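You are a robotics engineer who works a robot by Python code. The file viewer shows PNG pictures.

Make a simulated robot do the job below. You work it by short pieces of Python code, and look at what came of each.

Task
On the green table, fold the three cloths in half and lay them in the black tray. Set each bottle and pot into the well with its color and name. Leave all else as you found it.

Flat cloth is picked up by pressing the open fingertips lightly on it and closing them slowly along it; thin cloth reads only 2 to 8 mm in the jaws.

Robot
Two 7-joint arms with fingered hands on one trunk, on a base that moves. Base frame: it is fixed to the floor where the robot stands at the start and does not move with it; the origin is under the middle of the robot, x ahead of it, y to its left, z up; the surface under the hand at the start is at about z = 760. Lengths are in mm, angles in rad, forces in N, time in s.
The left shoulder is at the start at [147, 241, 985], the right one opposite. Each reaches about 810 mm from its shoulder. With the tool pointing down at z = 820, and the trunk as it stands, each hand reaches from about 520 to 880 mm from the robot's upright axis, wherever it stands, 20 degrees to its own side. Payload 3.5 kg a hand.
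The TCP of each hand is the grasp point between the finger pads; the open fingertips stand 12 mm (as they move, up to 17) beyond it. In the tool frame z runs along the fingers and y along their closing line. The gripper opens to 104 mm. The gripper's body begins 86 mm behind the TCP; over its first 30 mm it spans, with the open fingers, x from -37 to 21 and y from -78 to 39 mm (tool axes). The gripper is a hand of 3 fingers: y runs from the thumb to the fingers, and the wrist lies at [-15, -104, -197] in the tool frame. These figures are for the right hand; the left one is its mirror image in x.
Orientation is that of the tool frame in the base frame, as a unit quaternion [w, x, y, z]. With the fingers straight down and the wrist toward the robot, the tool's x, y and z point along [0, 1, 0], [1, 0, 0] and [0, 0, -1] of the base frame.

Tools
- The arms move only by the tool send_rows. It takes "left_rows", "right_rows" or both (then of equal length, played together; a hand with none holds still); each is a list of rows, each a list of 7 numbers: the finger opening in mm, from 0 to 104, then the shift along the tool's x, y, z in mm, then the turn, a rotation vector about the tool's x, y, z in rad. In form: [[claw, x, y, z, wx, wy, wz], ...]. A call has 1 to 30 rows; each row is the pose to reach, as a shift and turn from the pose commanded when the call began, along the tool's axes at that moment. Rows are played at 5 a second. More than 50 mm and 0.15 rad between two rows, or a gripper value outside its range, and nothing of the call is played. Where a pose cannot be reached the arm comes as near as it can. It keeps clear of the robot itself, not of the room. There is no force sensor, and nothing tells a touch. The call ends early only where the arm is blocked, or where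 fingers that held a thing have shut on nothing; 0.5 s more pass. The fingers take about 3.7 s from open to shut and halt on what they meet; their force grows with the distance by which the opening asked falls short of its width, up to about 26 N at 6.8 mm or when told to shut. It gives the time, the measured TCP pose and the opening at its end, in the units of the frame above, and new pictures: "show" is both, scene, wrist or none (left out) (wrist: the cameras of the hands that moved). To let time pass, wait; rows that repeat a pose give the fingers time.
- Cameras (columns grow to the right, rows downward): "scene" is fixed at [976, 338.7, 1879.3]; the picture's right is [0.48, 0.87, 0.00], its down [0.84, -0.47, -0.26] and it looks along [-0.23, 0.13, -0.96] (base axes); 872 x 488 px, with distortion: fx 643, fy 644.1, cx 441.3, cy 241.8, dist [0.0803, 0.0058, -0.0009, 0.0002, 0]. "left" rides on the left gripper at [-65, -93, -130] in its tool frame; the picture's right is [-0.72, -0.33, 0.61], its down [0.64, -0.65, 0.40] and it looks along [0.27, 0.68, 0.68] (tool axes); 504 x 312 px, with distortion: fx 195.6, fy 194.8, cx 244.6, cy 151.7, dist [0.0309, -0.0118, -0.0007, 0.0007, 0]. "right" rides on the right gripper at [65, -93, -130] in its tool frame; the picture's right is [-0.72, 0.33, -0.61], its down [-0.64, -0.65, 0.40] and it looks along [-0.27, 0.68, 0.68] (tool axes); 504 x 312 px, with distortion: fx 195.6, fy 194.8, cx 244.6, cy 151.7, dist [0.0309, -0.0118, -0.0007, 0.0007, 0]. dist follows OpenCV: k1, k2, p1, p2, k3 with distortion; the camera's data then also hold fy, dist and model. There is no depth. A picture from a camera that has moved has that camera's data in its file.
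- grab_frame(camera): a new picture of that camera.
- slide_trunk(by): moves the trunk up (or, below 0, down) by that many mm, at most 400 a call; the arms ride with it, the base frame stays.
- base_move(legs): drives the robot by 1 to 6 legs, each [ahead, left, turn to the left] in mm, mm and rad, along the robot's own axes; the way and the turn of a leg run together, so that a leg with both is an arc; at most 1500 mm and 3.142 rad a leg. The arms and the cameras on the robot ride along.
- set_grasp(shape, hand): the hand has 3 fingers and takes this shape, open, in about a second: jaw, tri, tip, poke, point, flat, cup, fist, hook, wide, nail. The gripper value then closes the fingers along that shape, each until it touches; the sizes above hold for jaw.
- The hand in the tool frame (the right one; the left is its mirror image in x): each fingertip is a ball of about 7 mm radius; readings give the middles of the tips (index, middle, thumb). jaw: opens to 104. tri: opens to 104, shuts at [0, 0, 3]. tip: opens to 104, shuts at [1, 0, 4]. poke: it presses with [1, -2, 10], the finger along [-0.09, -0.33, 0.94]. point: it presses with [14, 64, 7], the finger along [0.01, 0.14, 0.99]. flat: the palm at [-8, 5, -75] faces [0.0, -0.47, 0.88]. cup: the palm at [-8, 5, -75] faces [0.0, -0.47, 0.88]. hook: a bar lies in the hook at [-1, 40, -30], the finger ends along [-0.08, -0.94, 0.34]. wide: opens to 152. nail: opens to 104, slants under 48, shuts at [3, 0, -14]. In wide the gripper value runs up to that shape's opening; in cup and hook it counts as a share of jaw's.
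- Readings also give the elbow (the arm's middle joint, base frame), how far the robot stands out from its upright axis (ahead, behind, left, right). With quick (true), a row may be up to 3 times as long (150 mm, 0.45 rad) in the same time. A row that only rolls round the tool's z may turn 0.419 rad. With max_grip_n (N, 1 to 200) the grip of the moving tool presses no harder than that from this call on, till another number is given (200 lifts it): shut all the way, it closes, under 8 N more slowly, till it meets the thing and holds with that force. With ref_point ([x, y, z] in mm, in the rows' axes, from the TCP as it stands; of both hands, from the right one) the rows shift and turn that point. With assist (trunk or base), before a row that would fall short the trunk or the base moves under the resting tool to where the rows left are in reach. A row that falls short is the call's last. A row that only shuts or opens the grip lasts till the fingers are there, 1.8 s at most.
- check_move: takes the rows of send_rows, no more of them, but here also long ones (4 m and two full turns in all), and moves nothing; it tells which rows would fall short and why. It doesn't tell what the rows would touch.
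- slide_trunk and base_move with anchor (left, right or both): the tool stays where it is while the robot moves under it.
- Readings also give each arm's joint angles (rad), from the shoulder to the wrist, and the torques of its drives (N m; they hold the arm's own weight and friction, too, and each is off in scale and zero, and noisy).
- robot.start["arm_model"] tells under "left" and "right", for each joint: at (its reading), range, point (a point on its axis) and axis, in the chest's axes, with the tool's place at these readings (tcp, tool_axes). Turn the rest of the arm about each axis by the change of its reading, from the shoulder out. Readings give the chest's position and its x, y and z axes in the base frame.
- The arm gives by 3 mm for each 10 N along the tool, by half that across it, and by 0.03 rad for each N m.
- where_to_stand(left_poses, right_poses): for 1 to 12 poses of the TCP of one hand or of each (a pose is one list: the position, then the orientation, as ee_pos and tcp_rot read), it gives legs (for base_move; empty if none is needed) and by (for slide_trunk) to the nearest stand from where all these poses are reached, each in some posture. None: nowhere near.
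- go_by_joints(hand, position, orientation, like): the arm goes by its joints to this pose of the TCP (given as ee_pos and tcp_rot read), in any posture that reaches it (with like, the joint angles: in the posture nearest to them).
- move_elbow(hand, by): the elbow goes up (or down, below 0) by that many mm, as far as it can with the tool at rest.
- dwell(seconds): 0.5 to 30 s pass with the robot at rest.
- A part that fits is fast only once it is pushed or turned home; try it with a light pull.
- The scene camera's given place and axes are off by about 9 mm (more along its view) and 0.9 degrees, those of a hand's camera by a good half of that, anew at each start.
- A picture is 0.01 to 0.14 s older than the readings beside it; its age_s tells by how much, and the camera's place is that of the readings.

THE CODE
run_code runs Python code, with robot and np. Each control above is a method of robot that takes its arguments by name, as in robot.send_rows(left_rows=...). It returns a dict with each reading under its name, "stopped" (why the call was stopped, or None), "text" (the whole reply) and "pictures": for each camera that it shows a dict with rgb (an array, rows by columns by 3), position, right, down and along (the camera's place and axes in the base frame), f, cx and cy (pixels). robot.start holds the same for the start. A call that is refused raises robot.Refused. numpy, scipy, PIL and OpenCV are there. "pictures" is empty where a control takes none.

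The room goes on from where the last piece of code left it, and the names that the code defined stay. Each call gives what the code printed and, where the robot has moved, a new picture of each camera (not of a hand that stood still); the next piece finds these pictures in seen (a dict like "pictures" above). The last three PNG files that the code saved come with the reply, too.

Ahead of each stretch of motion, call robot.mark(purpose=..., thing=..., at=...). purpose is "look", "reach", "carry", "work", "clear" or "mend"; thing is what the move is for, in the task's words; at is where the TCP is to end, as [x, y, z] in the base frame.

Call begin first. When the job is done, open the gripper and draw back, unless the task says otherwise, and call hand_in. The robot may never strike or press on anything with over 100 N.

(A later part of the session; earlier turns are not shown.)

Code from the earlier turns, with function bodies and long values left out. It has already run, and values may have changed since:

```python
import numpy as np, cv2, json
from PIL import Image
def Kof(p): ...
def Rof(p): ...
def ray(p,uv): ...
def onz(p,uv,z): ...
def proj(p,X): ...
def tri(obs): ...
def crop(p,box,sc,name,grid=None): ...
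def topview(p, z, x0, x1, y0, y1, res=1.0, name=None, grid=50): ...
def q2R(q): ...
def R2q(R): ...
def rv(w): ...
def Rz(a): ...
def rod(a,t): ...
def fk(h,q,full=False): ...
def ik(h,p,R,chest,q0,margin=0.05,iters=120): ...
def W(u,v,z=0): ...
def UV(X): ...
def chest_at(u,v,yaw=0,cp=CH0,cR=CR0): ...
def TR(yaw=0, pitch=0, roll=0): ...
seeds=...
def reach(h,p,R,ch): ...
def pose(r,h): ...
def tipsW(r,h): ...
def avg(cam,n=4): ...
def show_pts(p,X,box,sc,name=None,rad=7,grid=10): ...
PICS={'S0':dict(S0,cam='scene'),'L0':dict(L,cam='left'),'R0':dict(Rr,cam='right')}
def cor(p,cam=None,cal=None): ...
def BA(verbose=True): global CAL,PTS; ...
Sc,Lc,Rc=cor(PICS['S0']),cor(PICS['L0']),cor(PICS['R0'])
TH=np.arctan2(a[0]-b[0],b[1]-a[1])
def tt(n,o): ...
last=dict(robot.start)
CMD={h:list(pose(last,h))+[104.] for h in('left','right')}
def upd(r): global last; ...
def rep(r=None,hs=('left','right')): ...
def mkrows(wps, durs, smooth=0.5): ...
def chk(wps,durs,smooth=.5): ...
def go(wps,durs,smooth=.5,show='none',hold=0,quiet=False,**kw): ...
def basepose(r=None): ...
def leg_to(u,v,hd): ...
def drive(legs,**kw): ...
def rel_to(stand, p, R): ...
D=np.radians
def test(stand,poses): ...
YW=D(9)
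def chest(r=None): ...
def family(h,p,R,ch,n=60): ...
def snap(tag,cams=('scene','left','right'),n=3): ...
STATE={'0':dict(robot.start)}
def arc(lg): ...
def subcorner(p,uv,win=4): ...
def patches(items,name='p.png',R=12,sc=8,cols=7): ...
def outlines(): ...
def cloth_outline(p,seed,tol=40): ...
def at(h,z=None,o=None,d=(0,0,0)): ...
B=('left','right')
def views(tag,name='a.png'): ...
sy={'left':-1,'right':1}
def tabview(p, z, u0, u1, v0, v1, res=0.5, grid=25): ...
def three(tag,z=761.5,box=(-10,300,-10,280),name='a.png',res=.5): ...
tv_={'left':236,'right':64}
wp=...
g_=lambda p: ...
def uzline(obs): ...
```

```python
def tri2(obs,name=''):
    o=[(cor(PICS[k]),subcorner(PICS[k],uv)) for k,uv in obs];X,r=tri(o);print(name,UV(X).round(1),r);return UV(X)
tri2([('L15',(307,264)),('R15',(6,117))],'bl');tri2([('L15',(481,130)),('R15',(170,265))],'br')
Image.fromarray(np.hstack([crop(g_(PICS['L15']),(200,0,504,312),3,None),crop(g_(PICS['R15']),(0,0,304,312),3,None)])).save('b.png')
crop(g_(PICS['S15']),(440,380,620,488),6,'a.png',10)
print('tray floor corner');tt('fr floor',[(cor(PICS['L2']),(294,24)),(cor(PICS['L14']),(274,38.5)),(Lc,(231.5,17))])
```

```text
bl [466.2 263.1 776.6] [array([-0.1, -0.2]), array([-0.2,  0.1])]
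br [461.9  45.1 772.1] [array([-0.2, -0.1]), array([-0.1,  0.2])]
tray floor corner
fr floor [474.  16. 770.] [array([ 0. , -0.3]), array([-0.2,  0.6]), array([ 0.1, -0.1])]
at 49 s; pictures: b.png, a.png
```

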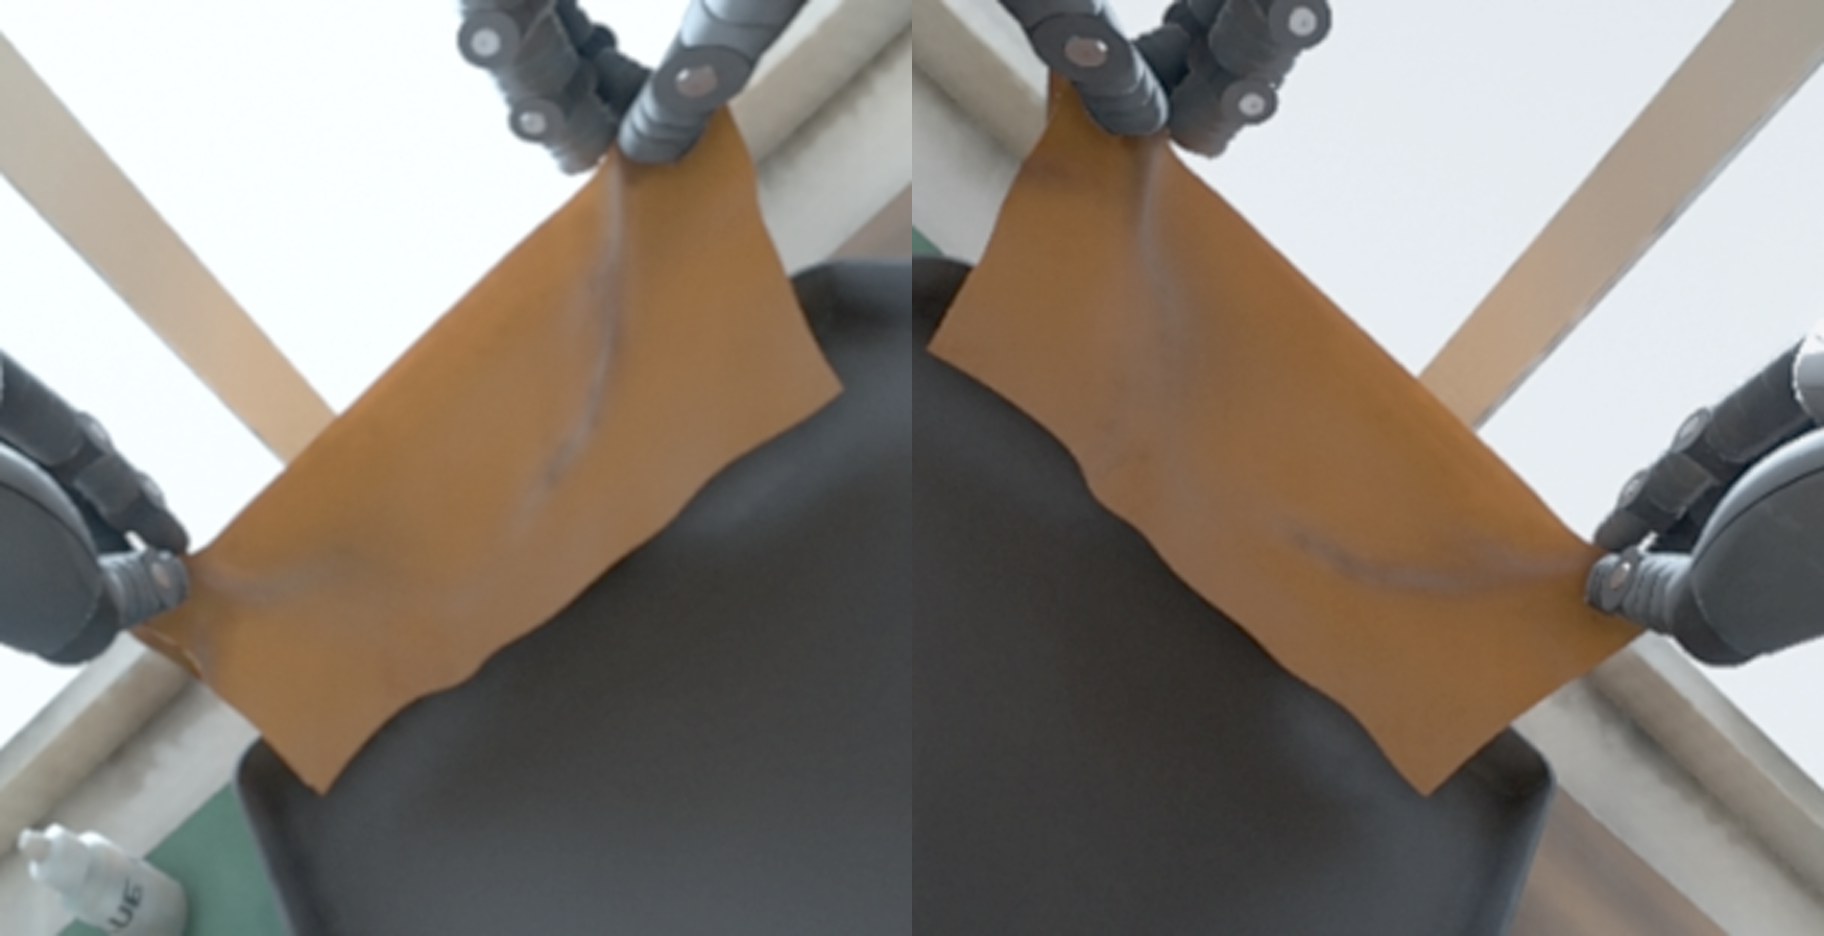

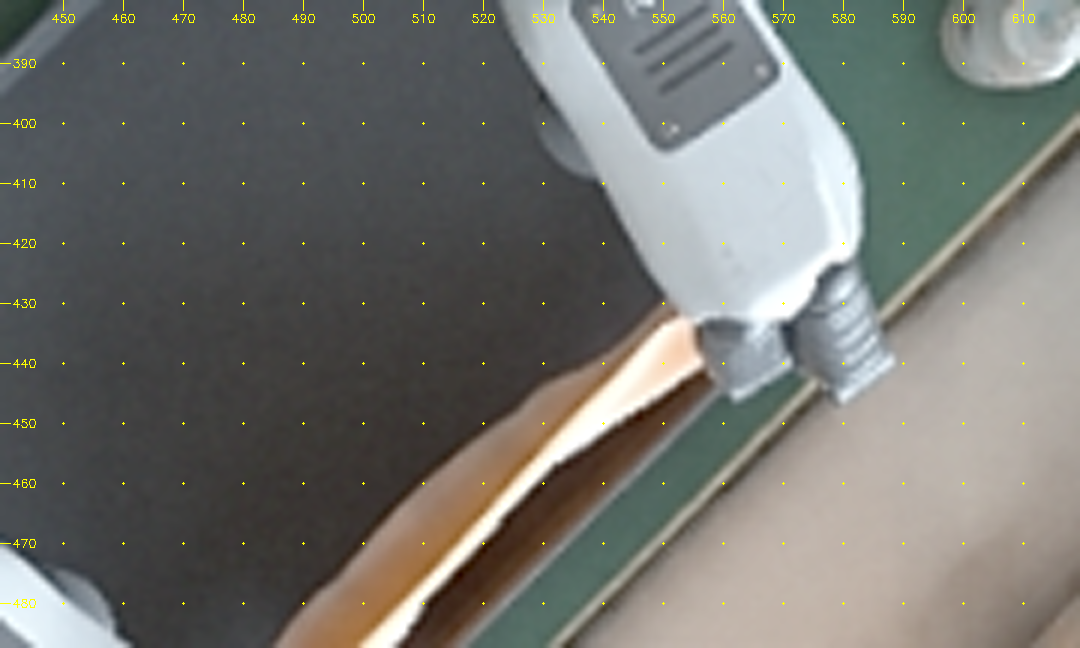

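```python
def totool(X,tag,h):
    p,R=pose(STATE[tag],h);return ((np.array(X)-p)@R).round(1)
def feat(tag,h,obs,name):
    X,r=tri([(cor(PICS[k]),uv) for k,uv in obs]);print(name,totool(X,tag,h),r)
feat('15','right',[('R15',(236,191.5)),('L15',(432,26))],'thumb IP disc (shut)')
feat('15','right',[('R15',(241,164.5)),('L15',(377.3,40.3))],'index DIP disc')
feat('15','right',[('R15',(261.5,142)),('L15',(361,13.5))],'index PIP disc')
Image.fromarray(np.vstack([crop(g_(PICS['R15']),(200,80,480,260),5,None,20),crop(g_(PICS['R0']),(170,80,450,290),5,None,20)])).save('a.png')
```

```text
thumb IP disc (shut) [  8.  -17.4 -16.4] [array([-0.8,  0.8]), array([-1. , -0.8])]
index DIP disc [ 8.8 17.3 -4.8] [array([-0.3,  0.3]), array([-0.3, -0.3])]
index PIP disc [ 13.1  25.8 -31.9] [array([-1.4,  1.3]), array([-1.3, -1.7])]
at 49 s; pictures: a.png
```

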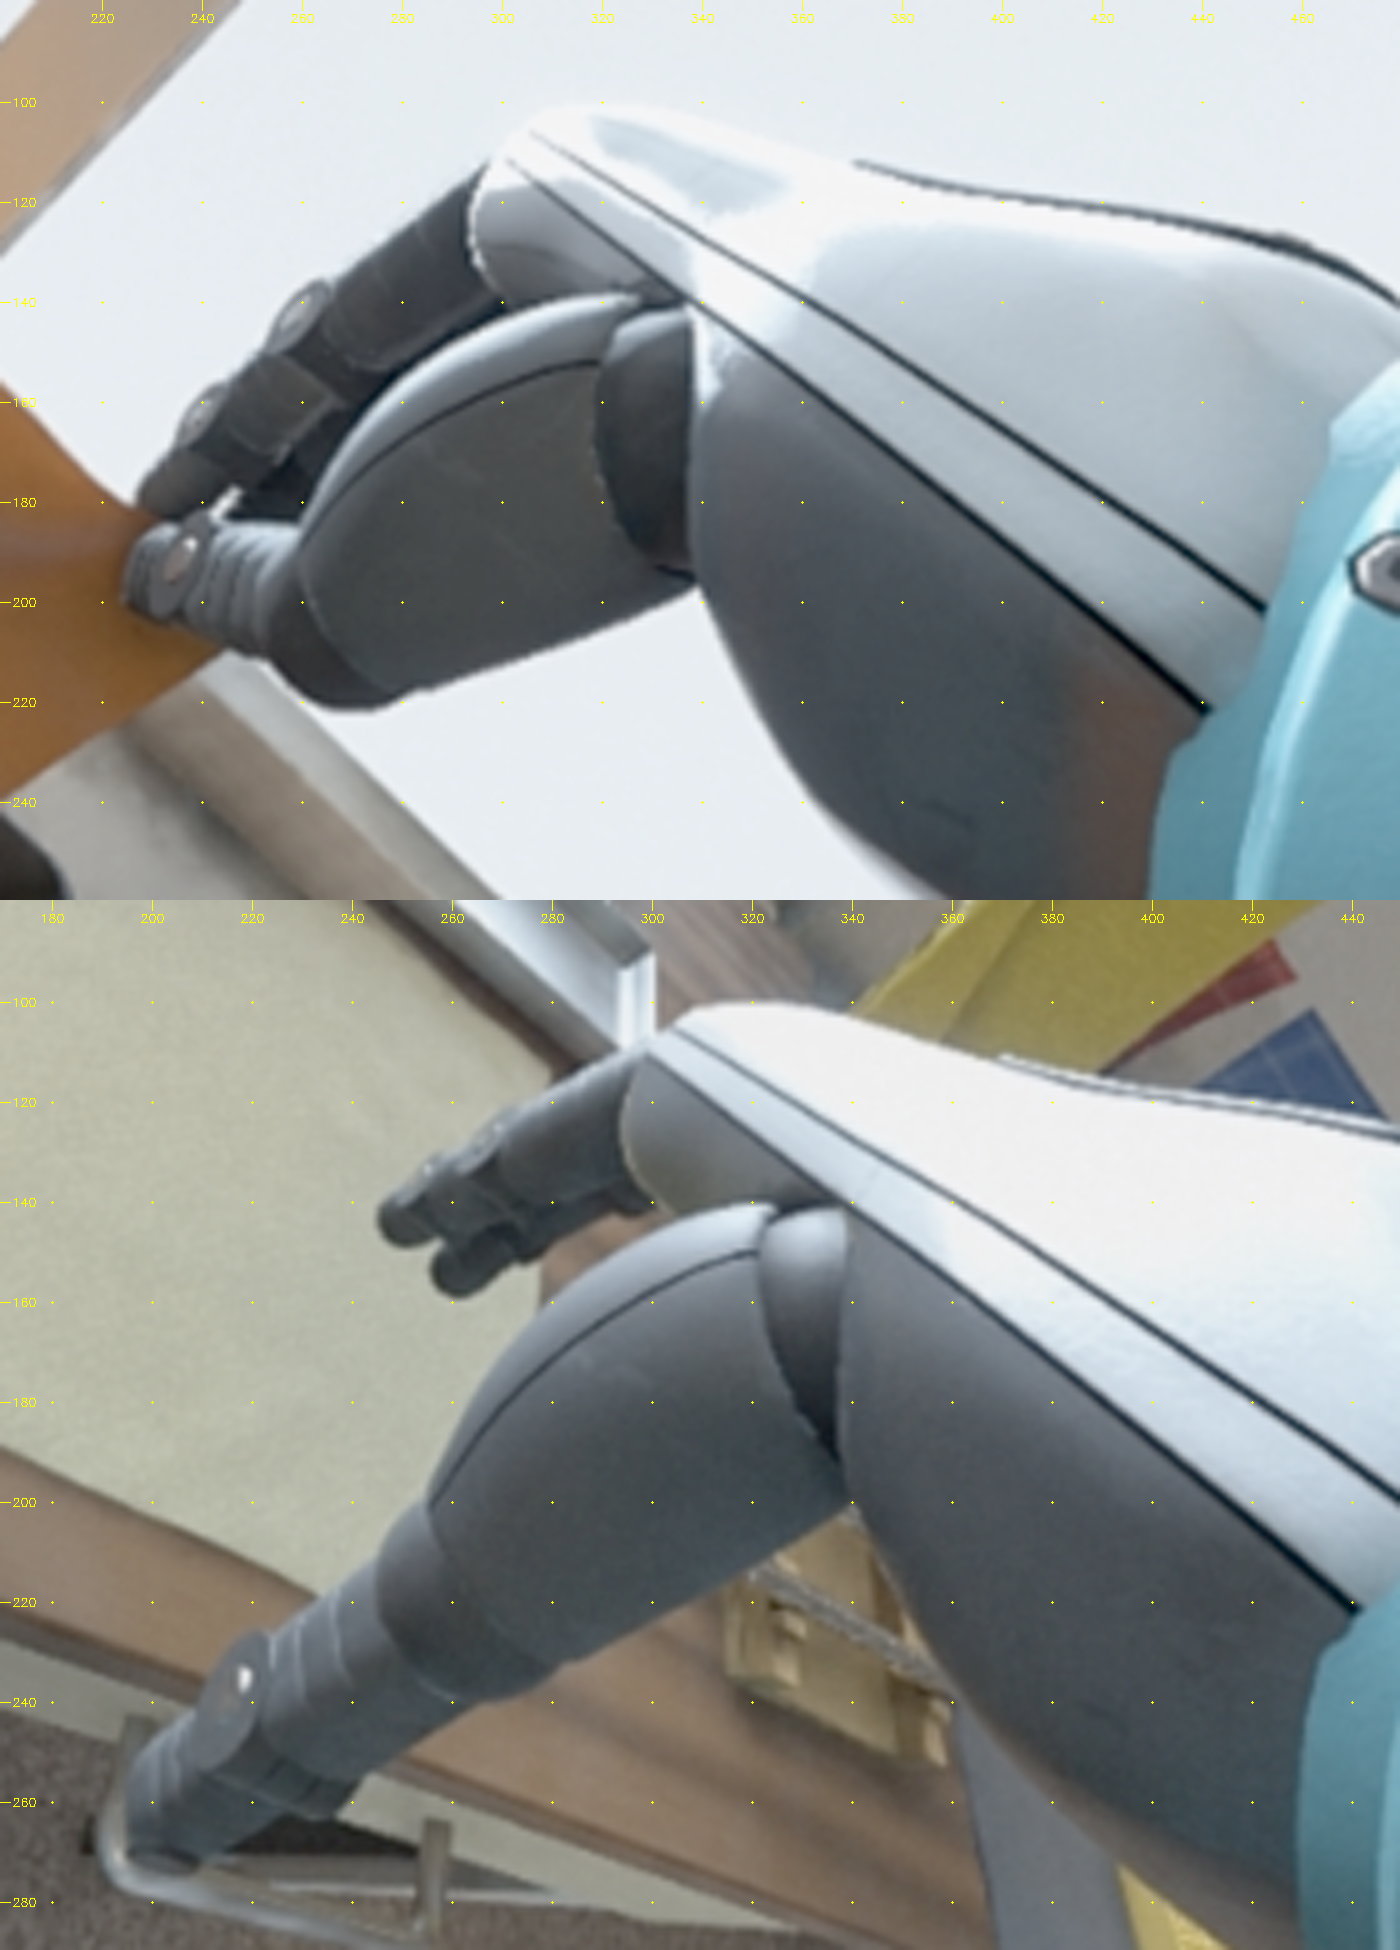

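```python
def lay(dz=0,vs=None,uend=343):
    vs=vs or {h:UV(CMD[h][0])[1]-2 for h in B}
    pts=[(455,882,.42),(428,855,.38),(390,822,.3),(uend,778,.18)]
    return go({h:[(W(u,vs[h],z+dz),TR(sy[h]*YW,p),0) for u,z,p in pts] for h in B},[.4,.6,.7,.9],.5)
r=lay();snap('16');three('16',766,(280,520,-10,310))
```

```text
t 52.8 stopped None chest [392.0, 288.3, 991.2] base [264.4, 275.5, 0.123]
left uvz [344.4 233.1 778.6] err [ 1.4 -0.9  0.6] rot [-0.006 -0.001 -0.001] w 3.1 tips [[-6.2, 7.2, 4.3], [10.4, 5.2, 1.6], [0.9, -4.9, 1.1]] elbow [ 69. 511. 940.] q [1.763, 0.496, -1.422, 1.567, 0.693, -1.201, 1.107] tq [14.74, 1.14, 4.61, 0.79, -0.19, -0.11, -0.02]
right uvz [344.   62.5 777.8] err [ 1.   0.5 -0.2] rot [-0.009  0.001  0.001] w 1.0 tips [[6.2, 7.2, 4.1], [-11.1, 6.3, 2.8], [0.7, -7.4, 2.4]] elbow [  18. -179.  949.] q [1.805, 0.405, -1.475, 1.422, 0.801, -1.026, 0.944] tq [13.31, 0.55, 5.4, 0.4, -0.21, -0.28, -0.08]
at 53 s; pictures: scene, right, left, a.png
```

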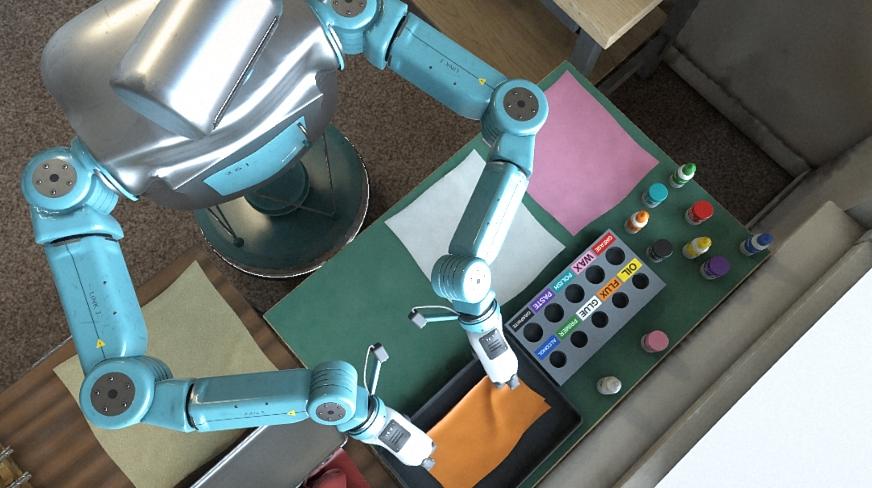

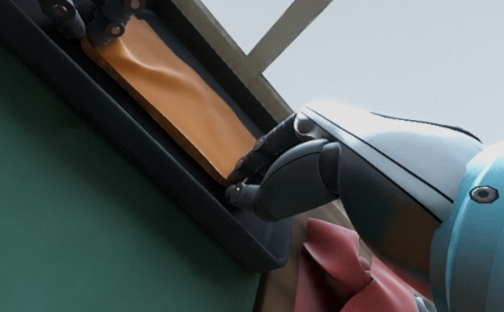

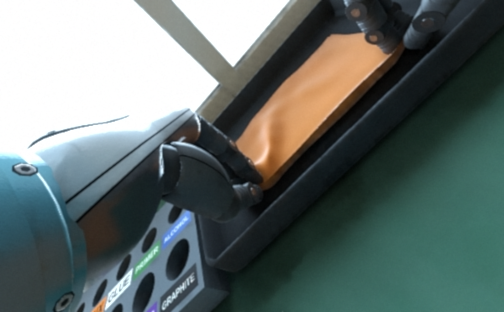

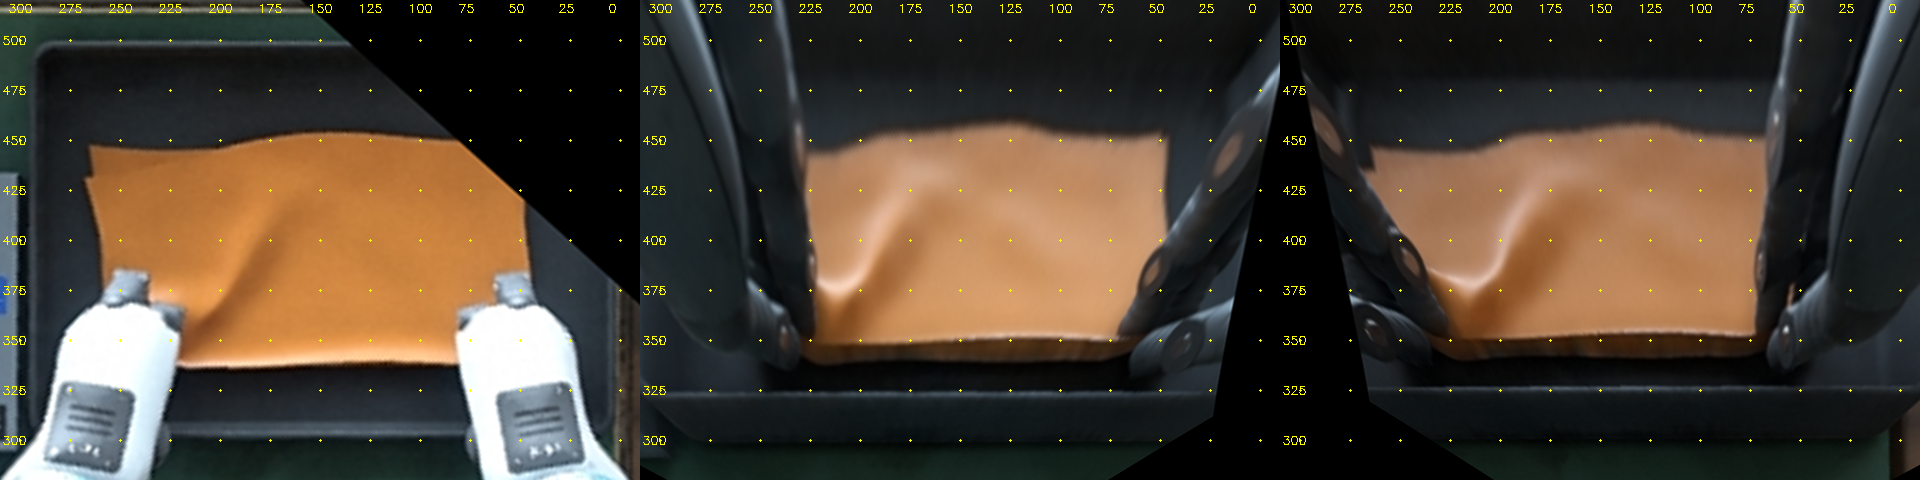

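```python
robot.mark(purpose='clear',thing='orange cloth',at=[float(x) for x in W(300,233,850)])
r=go({h:[at(h,779,o=12),at(h,797,o=16,d=(-7,0,0)),(at(h,850,d=(-45,0,0))[0],TR(sy[h]*YW,.1),34)] for h in B},[0.6,0.5,0.7],.4);snap('17');three('17',766,(280,520,-10,310))
for h in B: seeds[h]=[last[h+'_joint angles'],[1.8,0.55,-1.48,2.15,0.83,-1.6,1.45]]
def test(stand,poses):
    ch=chest_at(*stand);out=[]
    for h,p,R in poses:
        q,e,a,pts=reach(h,p,R,ch);out.append(f"{h[0]} {int(e+300*a)} el{UV(pts[3]).round().astype(int).tolist()} j2 {q[1]:.2f} j4 {q[3]:.2f} j6 {q[5]:.2f}")
    print(stand[:2],round(np.degrees(stand[2])));print('   '+'\n   '.join(out))
poses=[('left',W(143,461,772),TR(-YW)),('right',W(140,282,772),TR(YW)),('right',W(170,270,925),TR(YW,.1)),
('left',W(465,236,900),TR(-YW,.5)),('right',W(465,64,900),TR(YW,.5)),('left',W(343,236,780),TR(-YW,.18))]
for stand in[(-384,260,D(-2)),(-390,280,D(-4)),(-380,310,D(-6))]: test(stand,poses)
```

```text
t 55.6 stopped None chest [391.4, 288.2, 992.6] base [264.4, 275.5, 0.123]
left uvz [298.9 234.1 850. ] err [0.9 0.1 0. ] rot [-0.005 -0.003  0.001] w 33.8 tips [[-5.8, 23.7, 4.2], [11.4, 24.0, 4.1], [0.8, -25.2, 2.2]] elbow [ 69. 521. 980.] q [1.892, 0.527, -1.351, 1.705, 0.895, -1.417, 1.091] tq [15.67, 0.2, 5.02, -0.35, -0.34, 0.34, -0.02]
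right uvz [298.1  62.2 849.5] err [ 0.1  0.2 -0.5] rot [-0.005  0.002  0.002] w 33.3 tips [[6.0, 23.4, 4.2], [-10.9, 24.0, 3.8], [-0.7, -25.0, 2.5]] elbow [  12. -194.  991.] q [1.941, 0.459, -1.419, 1.581, 0.991, -1.246, 0.93] tq [14.01, -0.14, 5.99, 0.88, -0.43, 0.44, 0.05]
(-384, 260) -2
   l 0 el[-67, 750, 953] j2 1.12 j4 2.38 j6 -1.36
   r 0 el[54, -29, 957] j2 0.20 j4 1.97 j6 -1.61
   r 0 el[47, -37, 1046] j2 0.23 j4 1.88 j6 -1.68
   l 0 el[73, 461, 989] j2 0.02 j4 0.80 j6 -0.85
   r 0 el[35, -102, 982] j2 0.45 j4 1.06 j6 -0.70
   l 0 el[71, 516, 945] j2 0.20 j4 1.33 j6 -1.20
(-390, 280) -4
   l 0 el[-52, 755, 953] j2 1.11 j4 2.38 j6 -1.39
   r 0 el[36, -29, 957] j2 0.22 j4 1.96 j6 -1.57
   r 0 el[30, -36, 1045] j2 0.24 j4 1.86 j6 -1.64
   l 0 el[73, 462, 990] j2 0.00 j4 0.76 j6 -0.85
   r 0 el[24, -77, 984] j2 0.38 j4 0.93 j6 -0.65
   l 0 el[74, 518, 945] j2 0.19 j4 1.30 j6 -1.21
(-380, 310) -6
   l 0 el[-16, 765, 951] j2 1.07 j4 2.44 j6 -1.47
   r 0 el[31, -29, 957] j2 0.27 j4 2.03 j6 -1.56
   r 0 el[25, -35, 1044] j2 0.29 j4 1.93 j6 -1.63
   l 0 el[90, 480, 990] j2 0.02 j4 0.83 j6 -0.92
   r 0 el[20, -65, 984] j2 0.40 j4 0.93 j6 -0.63
   l 0 el[92, 527, 946] j2 0.18 j4 1.32 j6 -1.26
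at 56 s; pictures: scene, right, left, a.png
```

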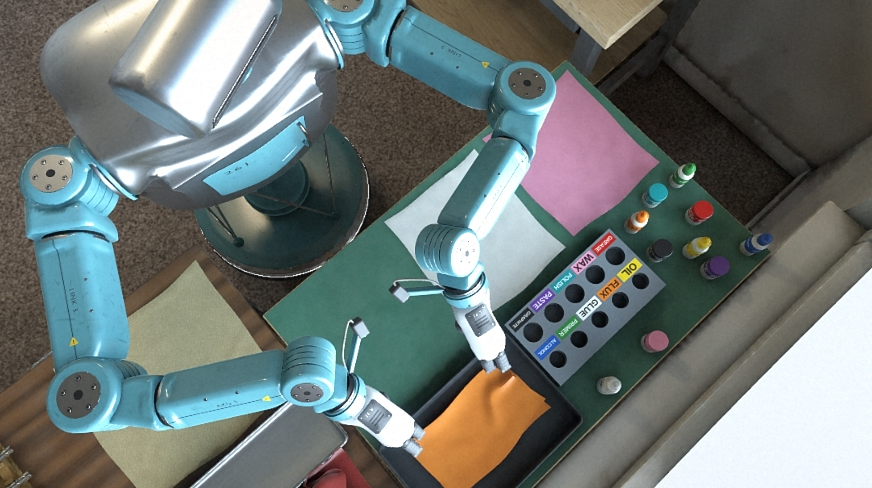

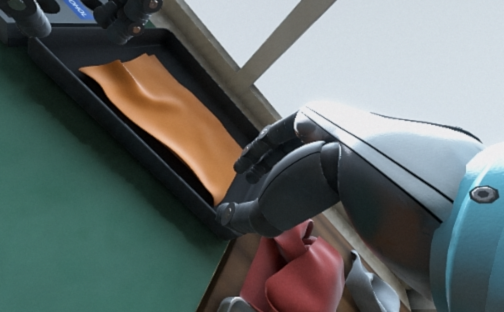

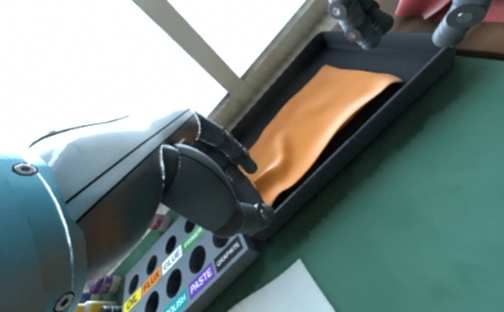

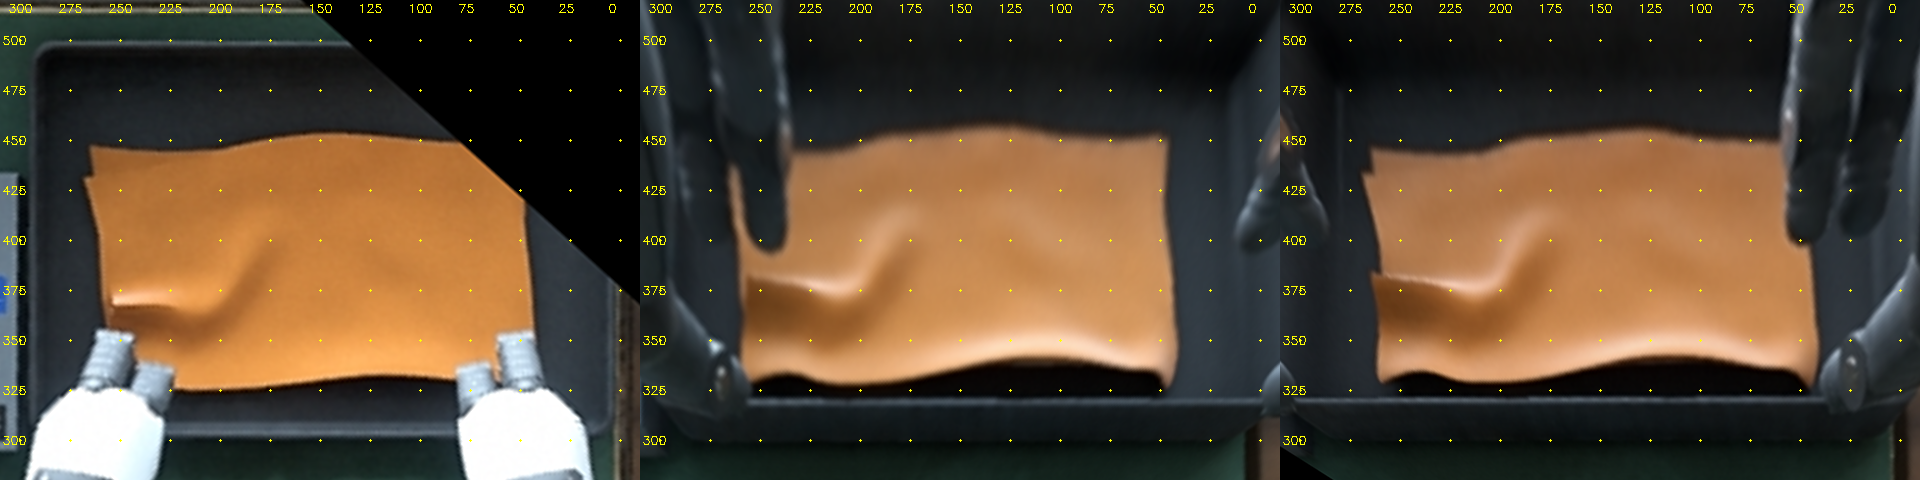

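```python
cw={'left':(144.5,461),'right':(140.5,282)}
wp={h:[(W(*cw[h],850),TR(sy[h]*YW,.01),50),(W(*cw[h],771),TR(sy[h]*YW,.01),50),(W(cw[h][0]+30,cw[h][1]-10,925),TR(sy[h]*YW,.1),50)] for h in B}
chk(wp,[1.8,.8,1.2],.5)
b,a=basepose();test((*UV(b)[:2],a-TH),poses[:3])
```

```text
every row is in reach
left fingertips at the last pose, as now bent (base frame): [[781.0, 638.0, 923.0], [781.0, 655.0, 923.0], [733.0, 641.0, 919.0]]
right fingertips at the last pose, as now bent (base frame): [[810.0, 481.0, 923.0], [817.0, 465.0, 923.0], [768.0, 458.0, 919.0]]
(np.float64(-383.7619889025124), np.float64(194.56083627763886)) -5
   l 0 el[-131, 712, 975] j2 1.47 j4 2.39 j6 -1.15
   r 0 el[43, -29, 960] j2 -0.09 j4 1.69 j6 -1.58
   r 0 el[37, -37, 1051] j2 -0.06 j4 1.61 j6 -1.65
at 56 s; pictures: scene
```

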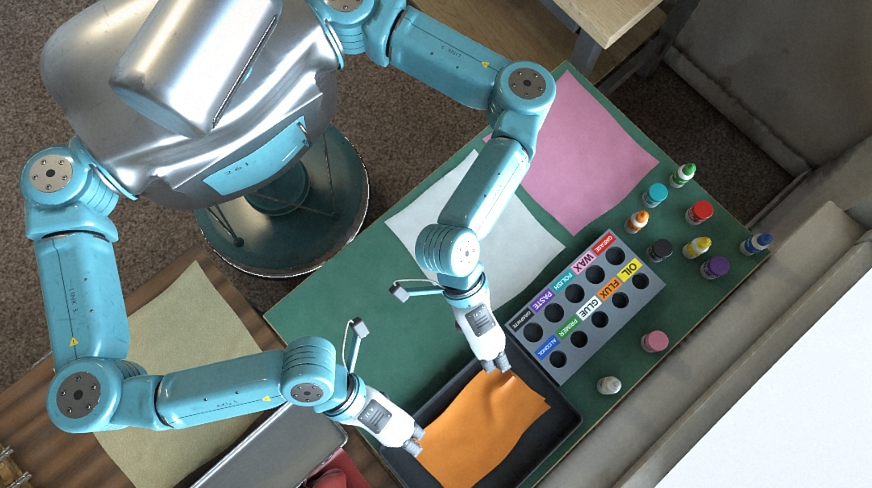

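```python
cw={'left':(144,461),'right':(140,282)}
robot.mark(purpose='reach',thing='white cloth',at=[float(x) for x in W(*cw['left'],772)])
S2=(-386,268,D(-2))
r=drive([arc(leg_to(*S2))]);snap('18')
wp={h:[(W(cw[h][0]+15,cw[h][1]-15,825),TR(sy[h]*YW,.02),56),(W(*cw[h],790),TR(sy[h]*YW,.004),56),(W(*cw[h],769.4),TR(sy[h]*YW,.004),56)] for h in B}
c=robot.check_move(**mkrows(wp,[1.2,.5,.8]));print(c['text'])
if 'every row' in c['text']:
    r=go(wp,[1.2,.5,.8]);snap('19');three('19',761.5,(-10,300,230,520));views('19','b.png')
    for h in B: print(h,UV(tipsW(last,h)).round(1).tolist())
```

```text
base uv [-388.6  259.4    0. ] hd -2.55
t 56.9 stopped None chest [373.1, 364.4, 992.5] base [246.1, 337.9, 0.166]
left uvz [293.3 340.9 849.3] err [0.9 0.1 0. ] rot [-0.005 -0.003  0.001] w 34.3 tips [[-6.9, 23.8, 3.9], [11.4, 24.0, 4.1], [0.8, -25.2, 2.2]] elbow [ 49. 615. 979.] q [1.892, 0.525, -1.351, 1.705, 0.895, -1.417, 1.091] tq [16.17, 0.71, 5.04, 0.07, -0.38, 0.35, 0.0]
right uvz [301.8 169.3 849.4] err [ 0.1  0.2 -0.5] rot [-0.004  0.001  0.002] w 33.8 tips [[6.0, 23.4, 4.2], [-10.9, 24.0, 3.8], [0.1, -24.6, 3.2]] elbow [  29. -102.  991.] q [1.941, 0.459, -1.419, 1.581, 0.991, -1.246, 0.93] tq [13.73, -0.23, 5.74, 0.51, -0.51, 0.53, 0.02]
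every row is in reach
left fingertips at the last pose, as now bent (base frame): [[750.0, 642.0, 765.0], [750.0, 659.0, 765.0], [701.0, 645.0, 766.0]]
right fingertips at the last pose, as now bent (base frame): [[779.0, 485.0, 765.0], [785.0, 470.0, 764.0], [736.0, 462.0, 765.0]]
t 60.2 stopped None chest [372.0, 364.2, 993.2] base [246.0, 338.3, 0.166]
left uvz [145.6 461.  772.3] err [1.6 0.  2.9] rot [-0.007 -0.006 -0.   ] w 55.1 tips [[-7.0, 35.5, 4.2], [10.4, 33.3, 4.9], [0.1, -36.3, 2.9]] elbow [-66. 750. 952.] q [1.677, 1.114, -1.356, 2.358, 0.887, -1.349, 1.161] tq [7.36, 1.09, 2.52, -0.1, 0.29, -0.03, -0.07]
right uvz [140.9 283.5 772.4] err [0.9 1.5 3. ] rot [-0.003  0.    -0.001] w 55.1 tips [[6.0, 34.6, 4.1], [-11.3, 35.8, 3.6], [-0.5, -35.8, 2.8]] elbow [ 49. -27. 960.] q [1.847, 0.206, -1.546, 1.955, 0.841, -1.588, 1.531] tq [9.01, -0.4, 4.11, 0.36, 0.26, 0.05, -0.08]
left [[179.6, 448.5, 768.5], [180.2, 466.0, 767.7], [109.8, 466.7, 769.0]]
right [[174.2, 294.8, 768.6], [178.1, 277.9, 769.1], [105.7, 277.4, 769.3]]
at 60 s; pictures: scene, right, left, a.png, b.png
```

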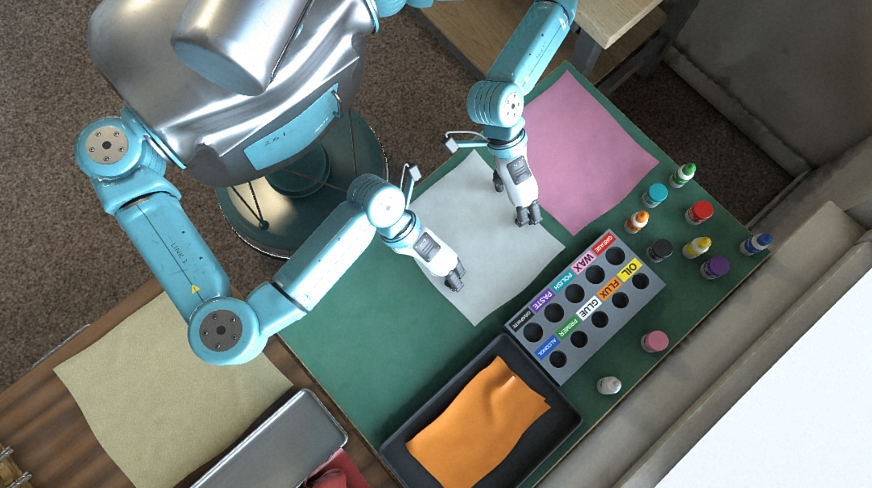

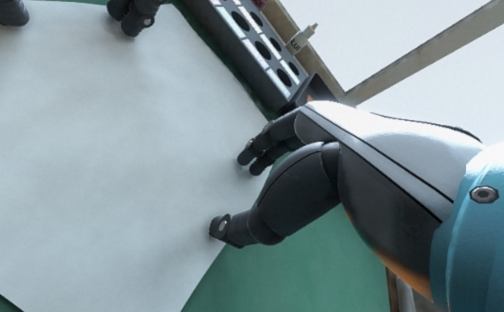

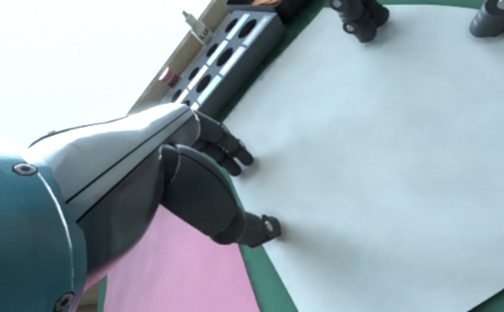

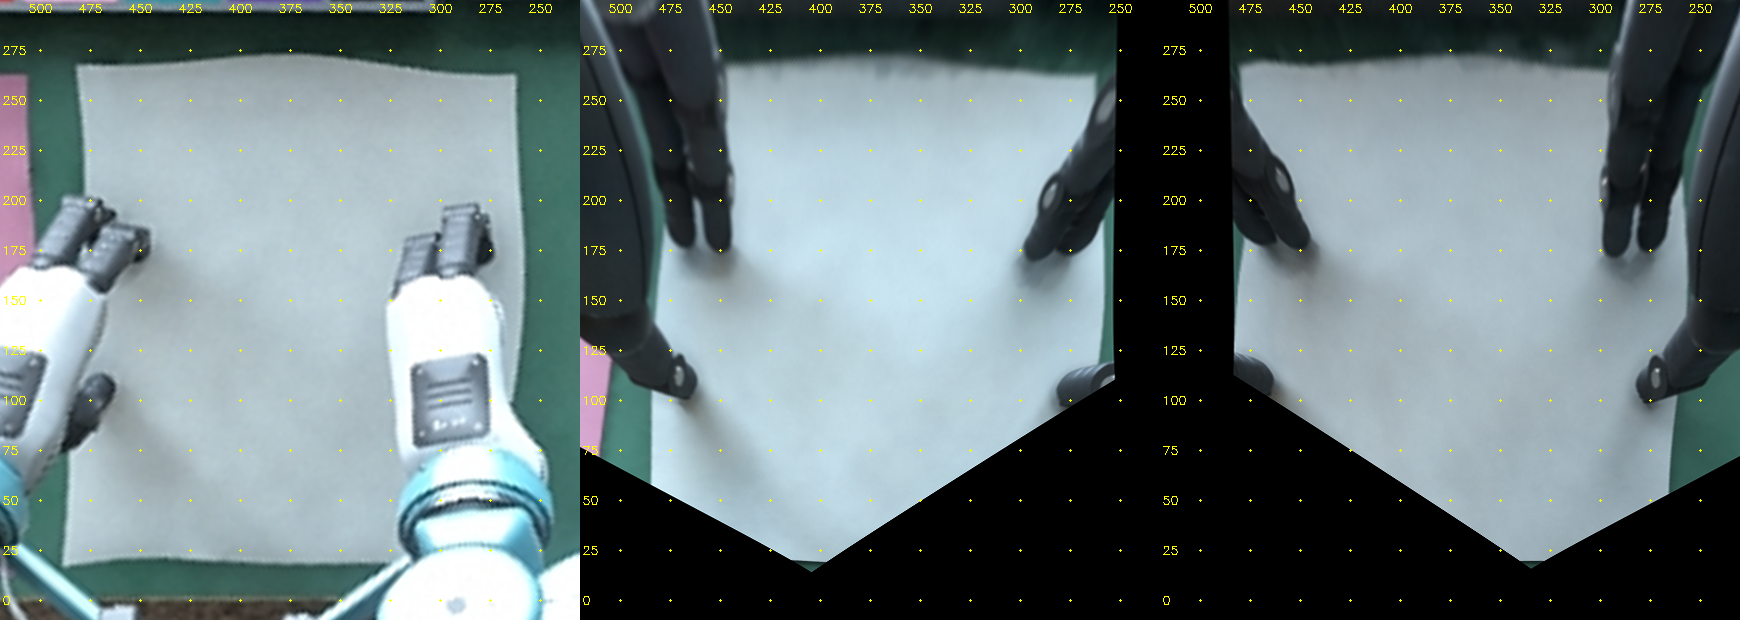

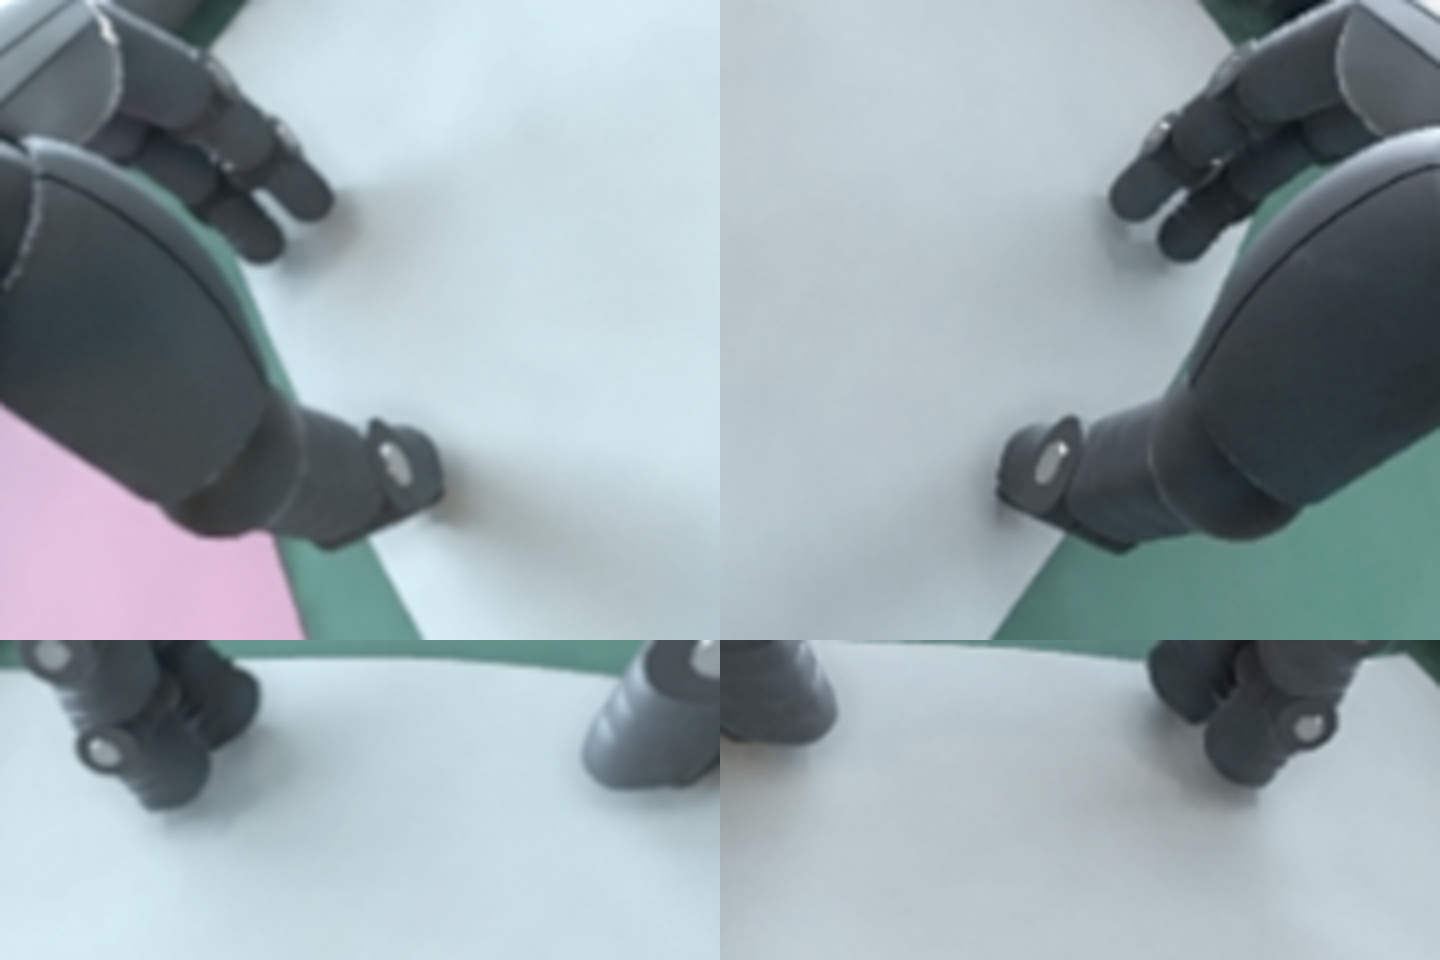

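```python
r=go({h:[at(h,o=30)] for h in B},[1.4],smooth=.2);snap('20');three('20',761.5,(-10,300,230,520));views('20','b.png')
for h in B: print(h,UV(tipsW(last,h)).round(1).tolist())
```

```text
time_s: 62.1
left_ee_pos: [726.9, 647.3, 773.0]
left_tcp_rot: [0.005, 0.688, 0.725, 0.005]
left_width: 51.5
left_shape: jaw
left_fingertips: [[-6.0, 31.2, 4.1], [11.0, 33.5, 4.0], [0.3, -36.6, 2.8]]
left_joint angles: [1.681, 1.112, -1.354, 2.361, 0.883, -1.356, 1.161]
left_joint torques: [9.0, 1.97, 3.85, 0.79, -0.25, 0.32, 0.05]
left_elbow: [459.0, 885.0, 951.0]
right_ee_pos: [760.3, 473.2, 772.2]
right_tcp_rot: [0.005, 0.566, 0.825, 0.007]
right_width: 24.7
right_shape: jaw
right_fingertips: [[4.6, 17.8, 3.0], [-10.9, 19.9, 2.4], [0.0, -15.1, 1.7]]
right_joint angles: [1.848, 0.206, -1.548, 1.957, 0.831, -1.587, 1.532]
right_joint torques: [10.23, 0.05, 4.53, 1.61, 0.05, -0.12, 0.06]
right_elbow: [734.0, 149.0, 960.0]
left joints allow a turn about the tool's z of: [4.014, -1.745]
right joints allow a turn about the tool's z of: [1.92, -3.316]
trunk travel left (down, up): [-87.0, 667.0]
robot x, y, heading: [246.0, 338.3, 0.167]
stands out: [590.0, 240.0, 560.0, 330.0]
chest position: [372.8, 364.5, 992.7]
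chest axes: [[0.9205, 0.1598, -0.3565], [-0.1711, 0.9853, 0.0], [0.3513, 0.061, 0.9343]]
stopped in row 3 (left hand): the held thing left the tool; the commanded pose is now the measured one
t 62.1 stopped stopped in row 3 (left hand): the held thing left the tool; the commanded pose is now the measured one chest [372.8, 364.5, 992.7] base [246.0, 338.3, 0.167]
left uvz [146.2 461.5 773. ] err [0. 0. 0.] rot [0. 0. 0.] w 51.5 tips [[-6.0, 31.2, 4.1], [11.0, 33.5, 4.0], [0.3, -36.6, 2.8]] elbow [-66. 750. 951.] q [1.681, 1.112, -1.354, 2.361, 0.883, -1.356, 1.161] tq [9.0, 1.97, 3.85, 0.79, -0.25, 0.32, 0.05]
right uvz [142.5 284.2 772.2] err [0. 0. 0.] rot [0. 0. 0.] w 24.7 tips [[4.6, 17.8, 3.0], [-10.9, 19.9, 2.4], [0.0, -15.1, 1.7]] elbow [ 49. -27. 960.] q [1.848, 0.206, -1.548, 1.957, 0.831, -1.587, 1.532] tq [10.23, 0.05, 4.53, 1.61, 0.05, -0.12, 0.06]
left [[176.2, 450.6, 769.3], [181.1, 467.1, 769.5], [110.2, 467.5, 769.7]]
right [[159.4, 291.6, 769.5], [163.9, 276.6, 770.1], [127.6, 281.9, 770.2]]
at 63 s; pictures: scene, left, a.png, b.png
```

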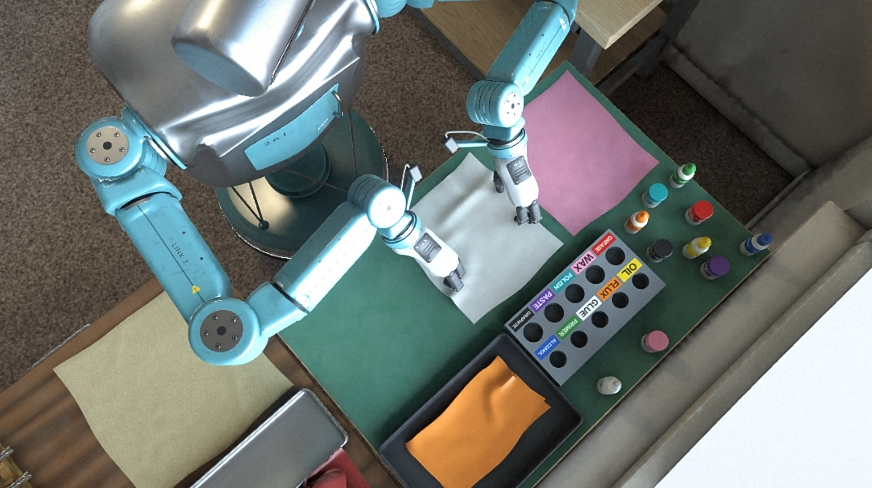

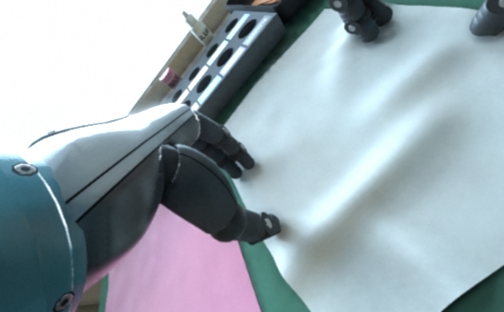

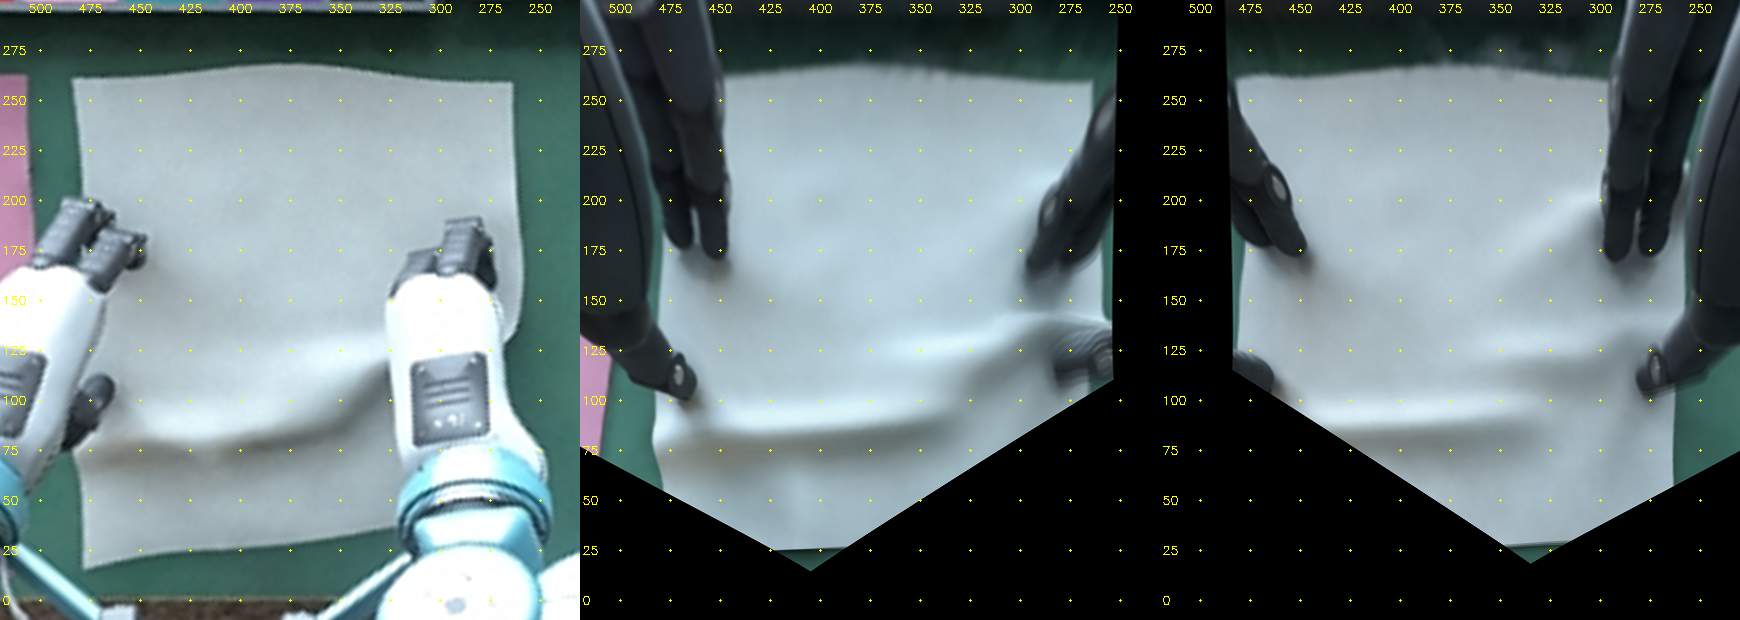

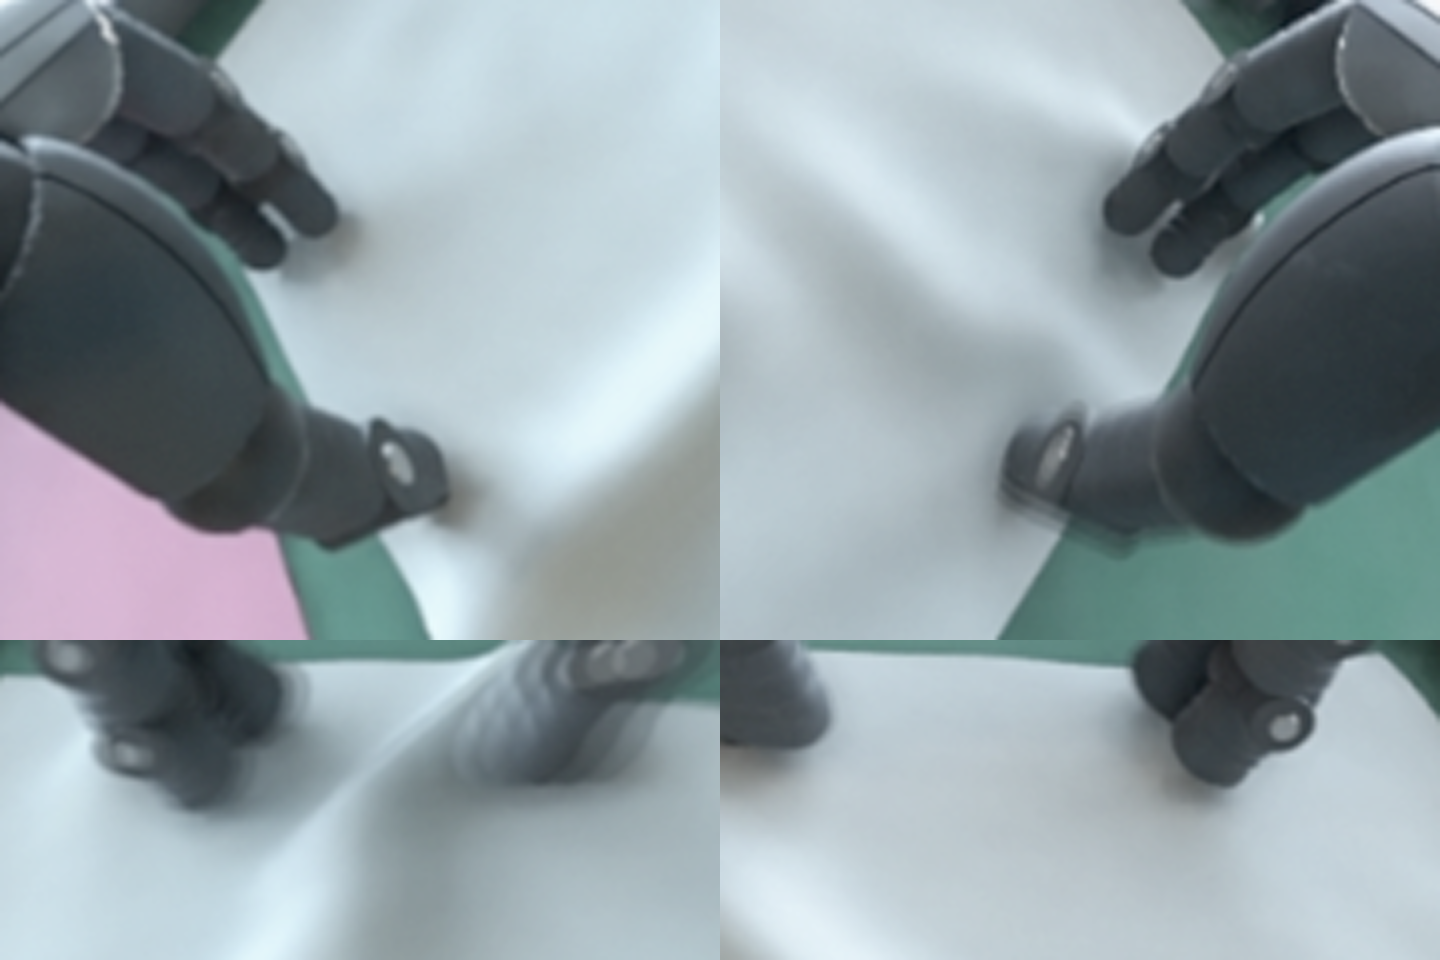

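```python
r=robot.grab_frame(camera='left');print(r['text'][:600])
if 'left_width' in r: upd(r)
snap('21');three('21',761.5,(-10,300,230,520));views('21','b.png')
for h in B: print(h,last[h+'_width'],UV(tipsW(last,h)).round(1).tolist())
```

```text
taken
left 51.5 [[176.2, 450.6, 769.3], [181.1, 467.1, 769.5], [110.2, 467.5, 769.7]]
right 24.7 [[159.4, 291.6, 769.5], [163.9, 276.6, 770.1], [127.6, 281.9, 770.2]]
at 64 s; pictures: a.png, b.png
```

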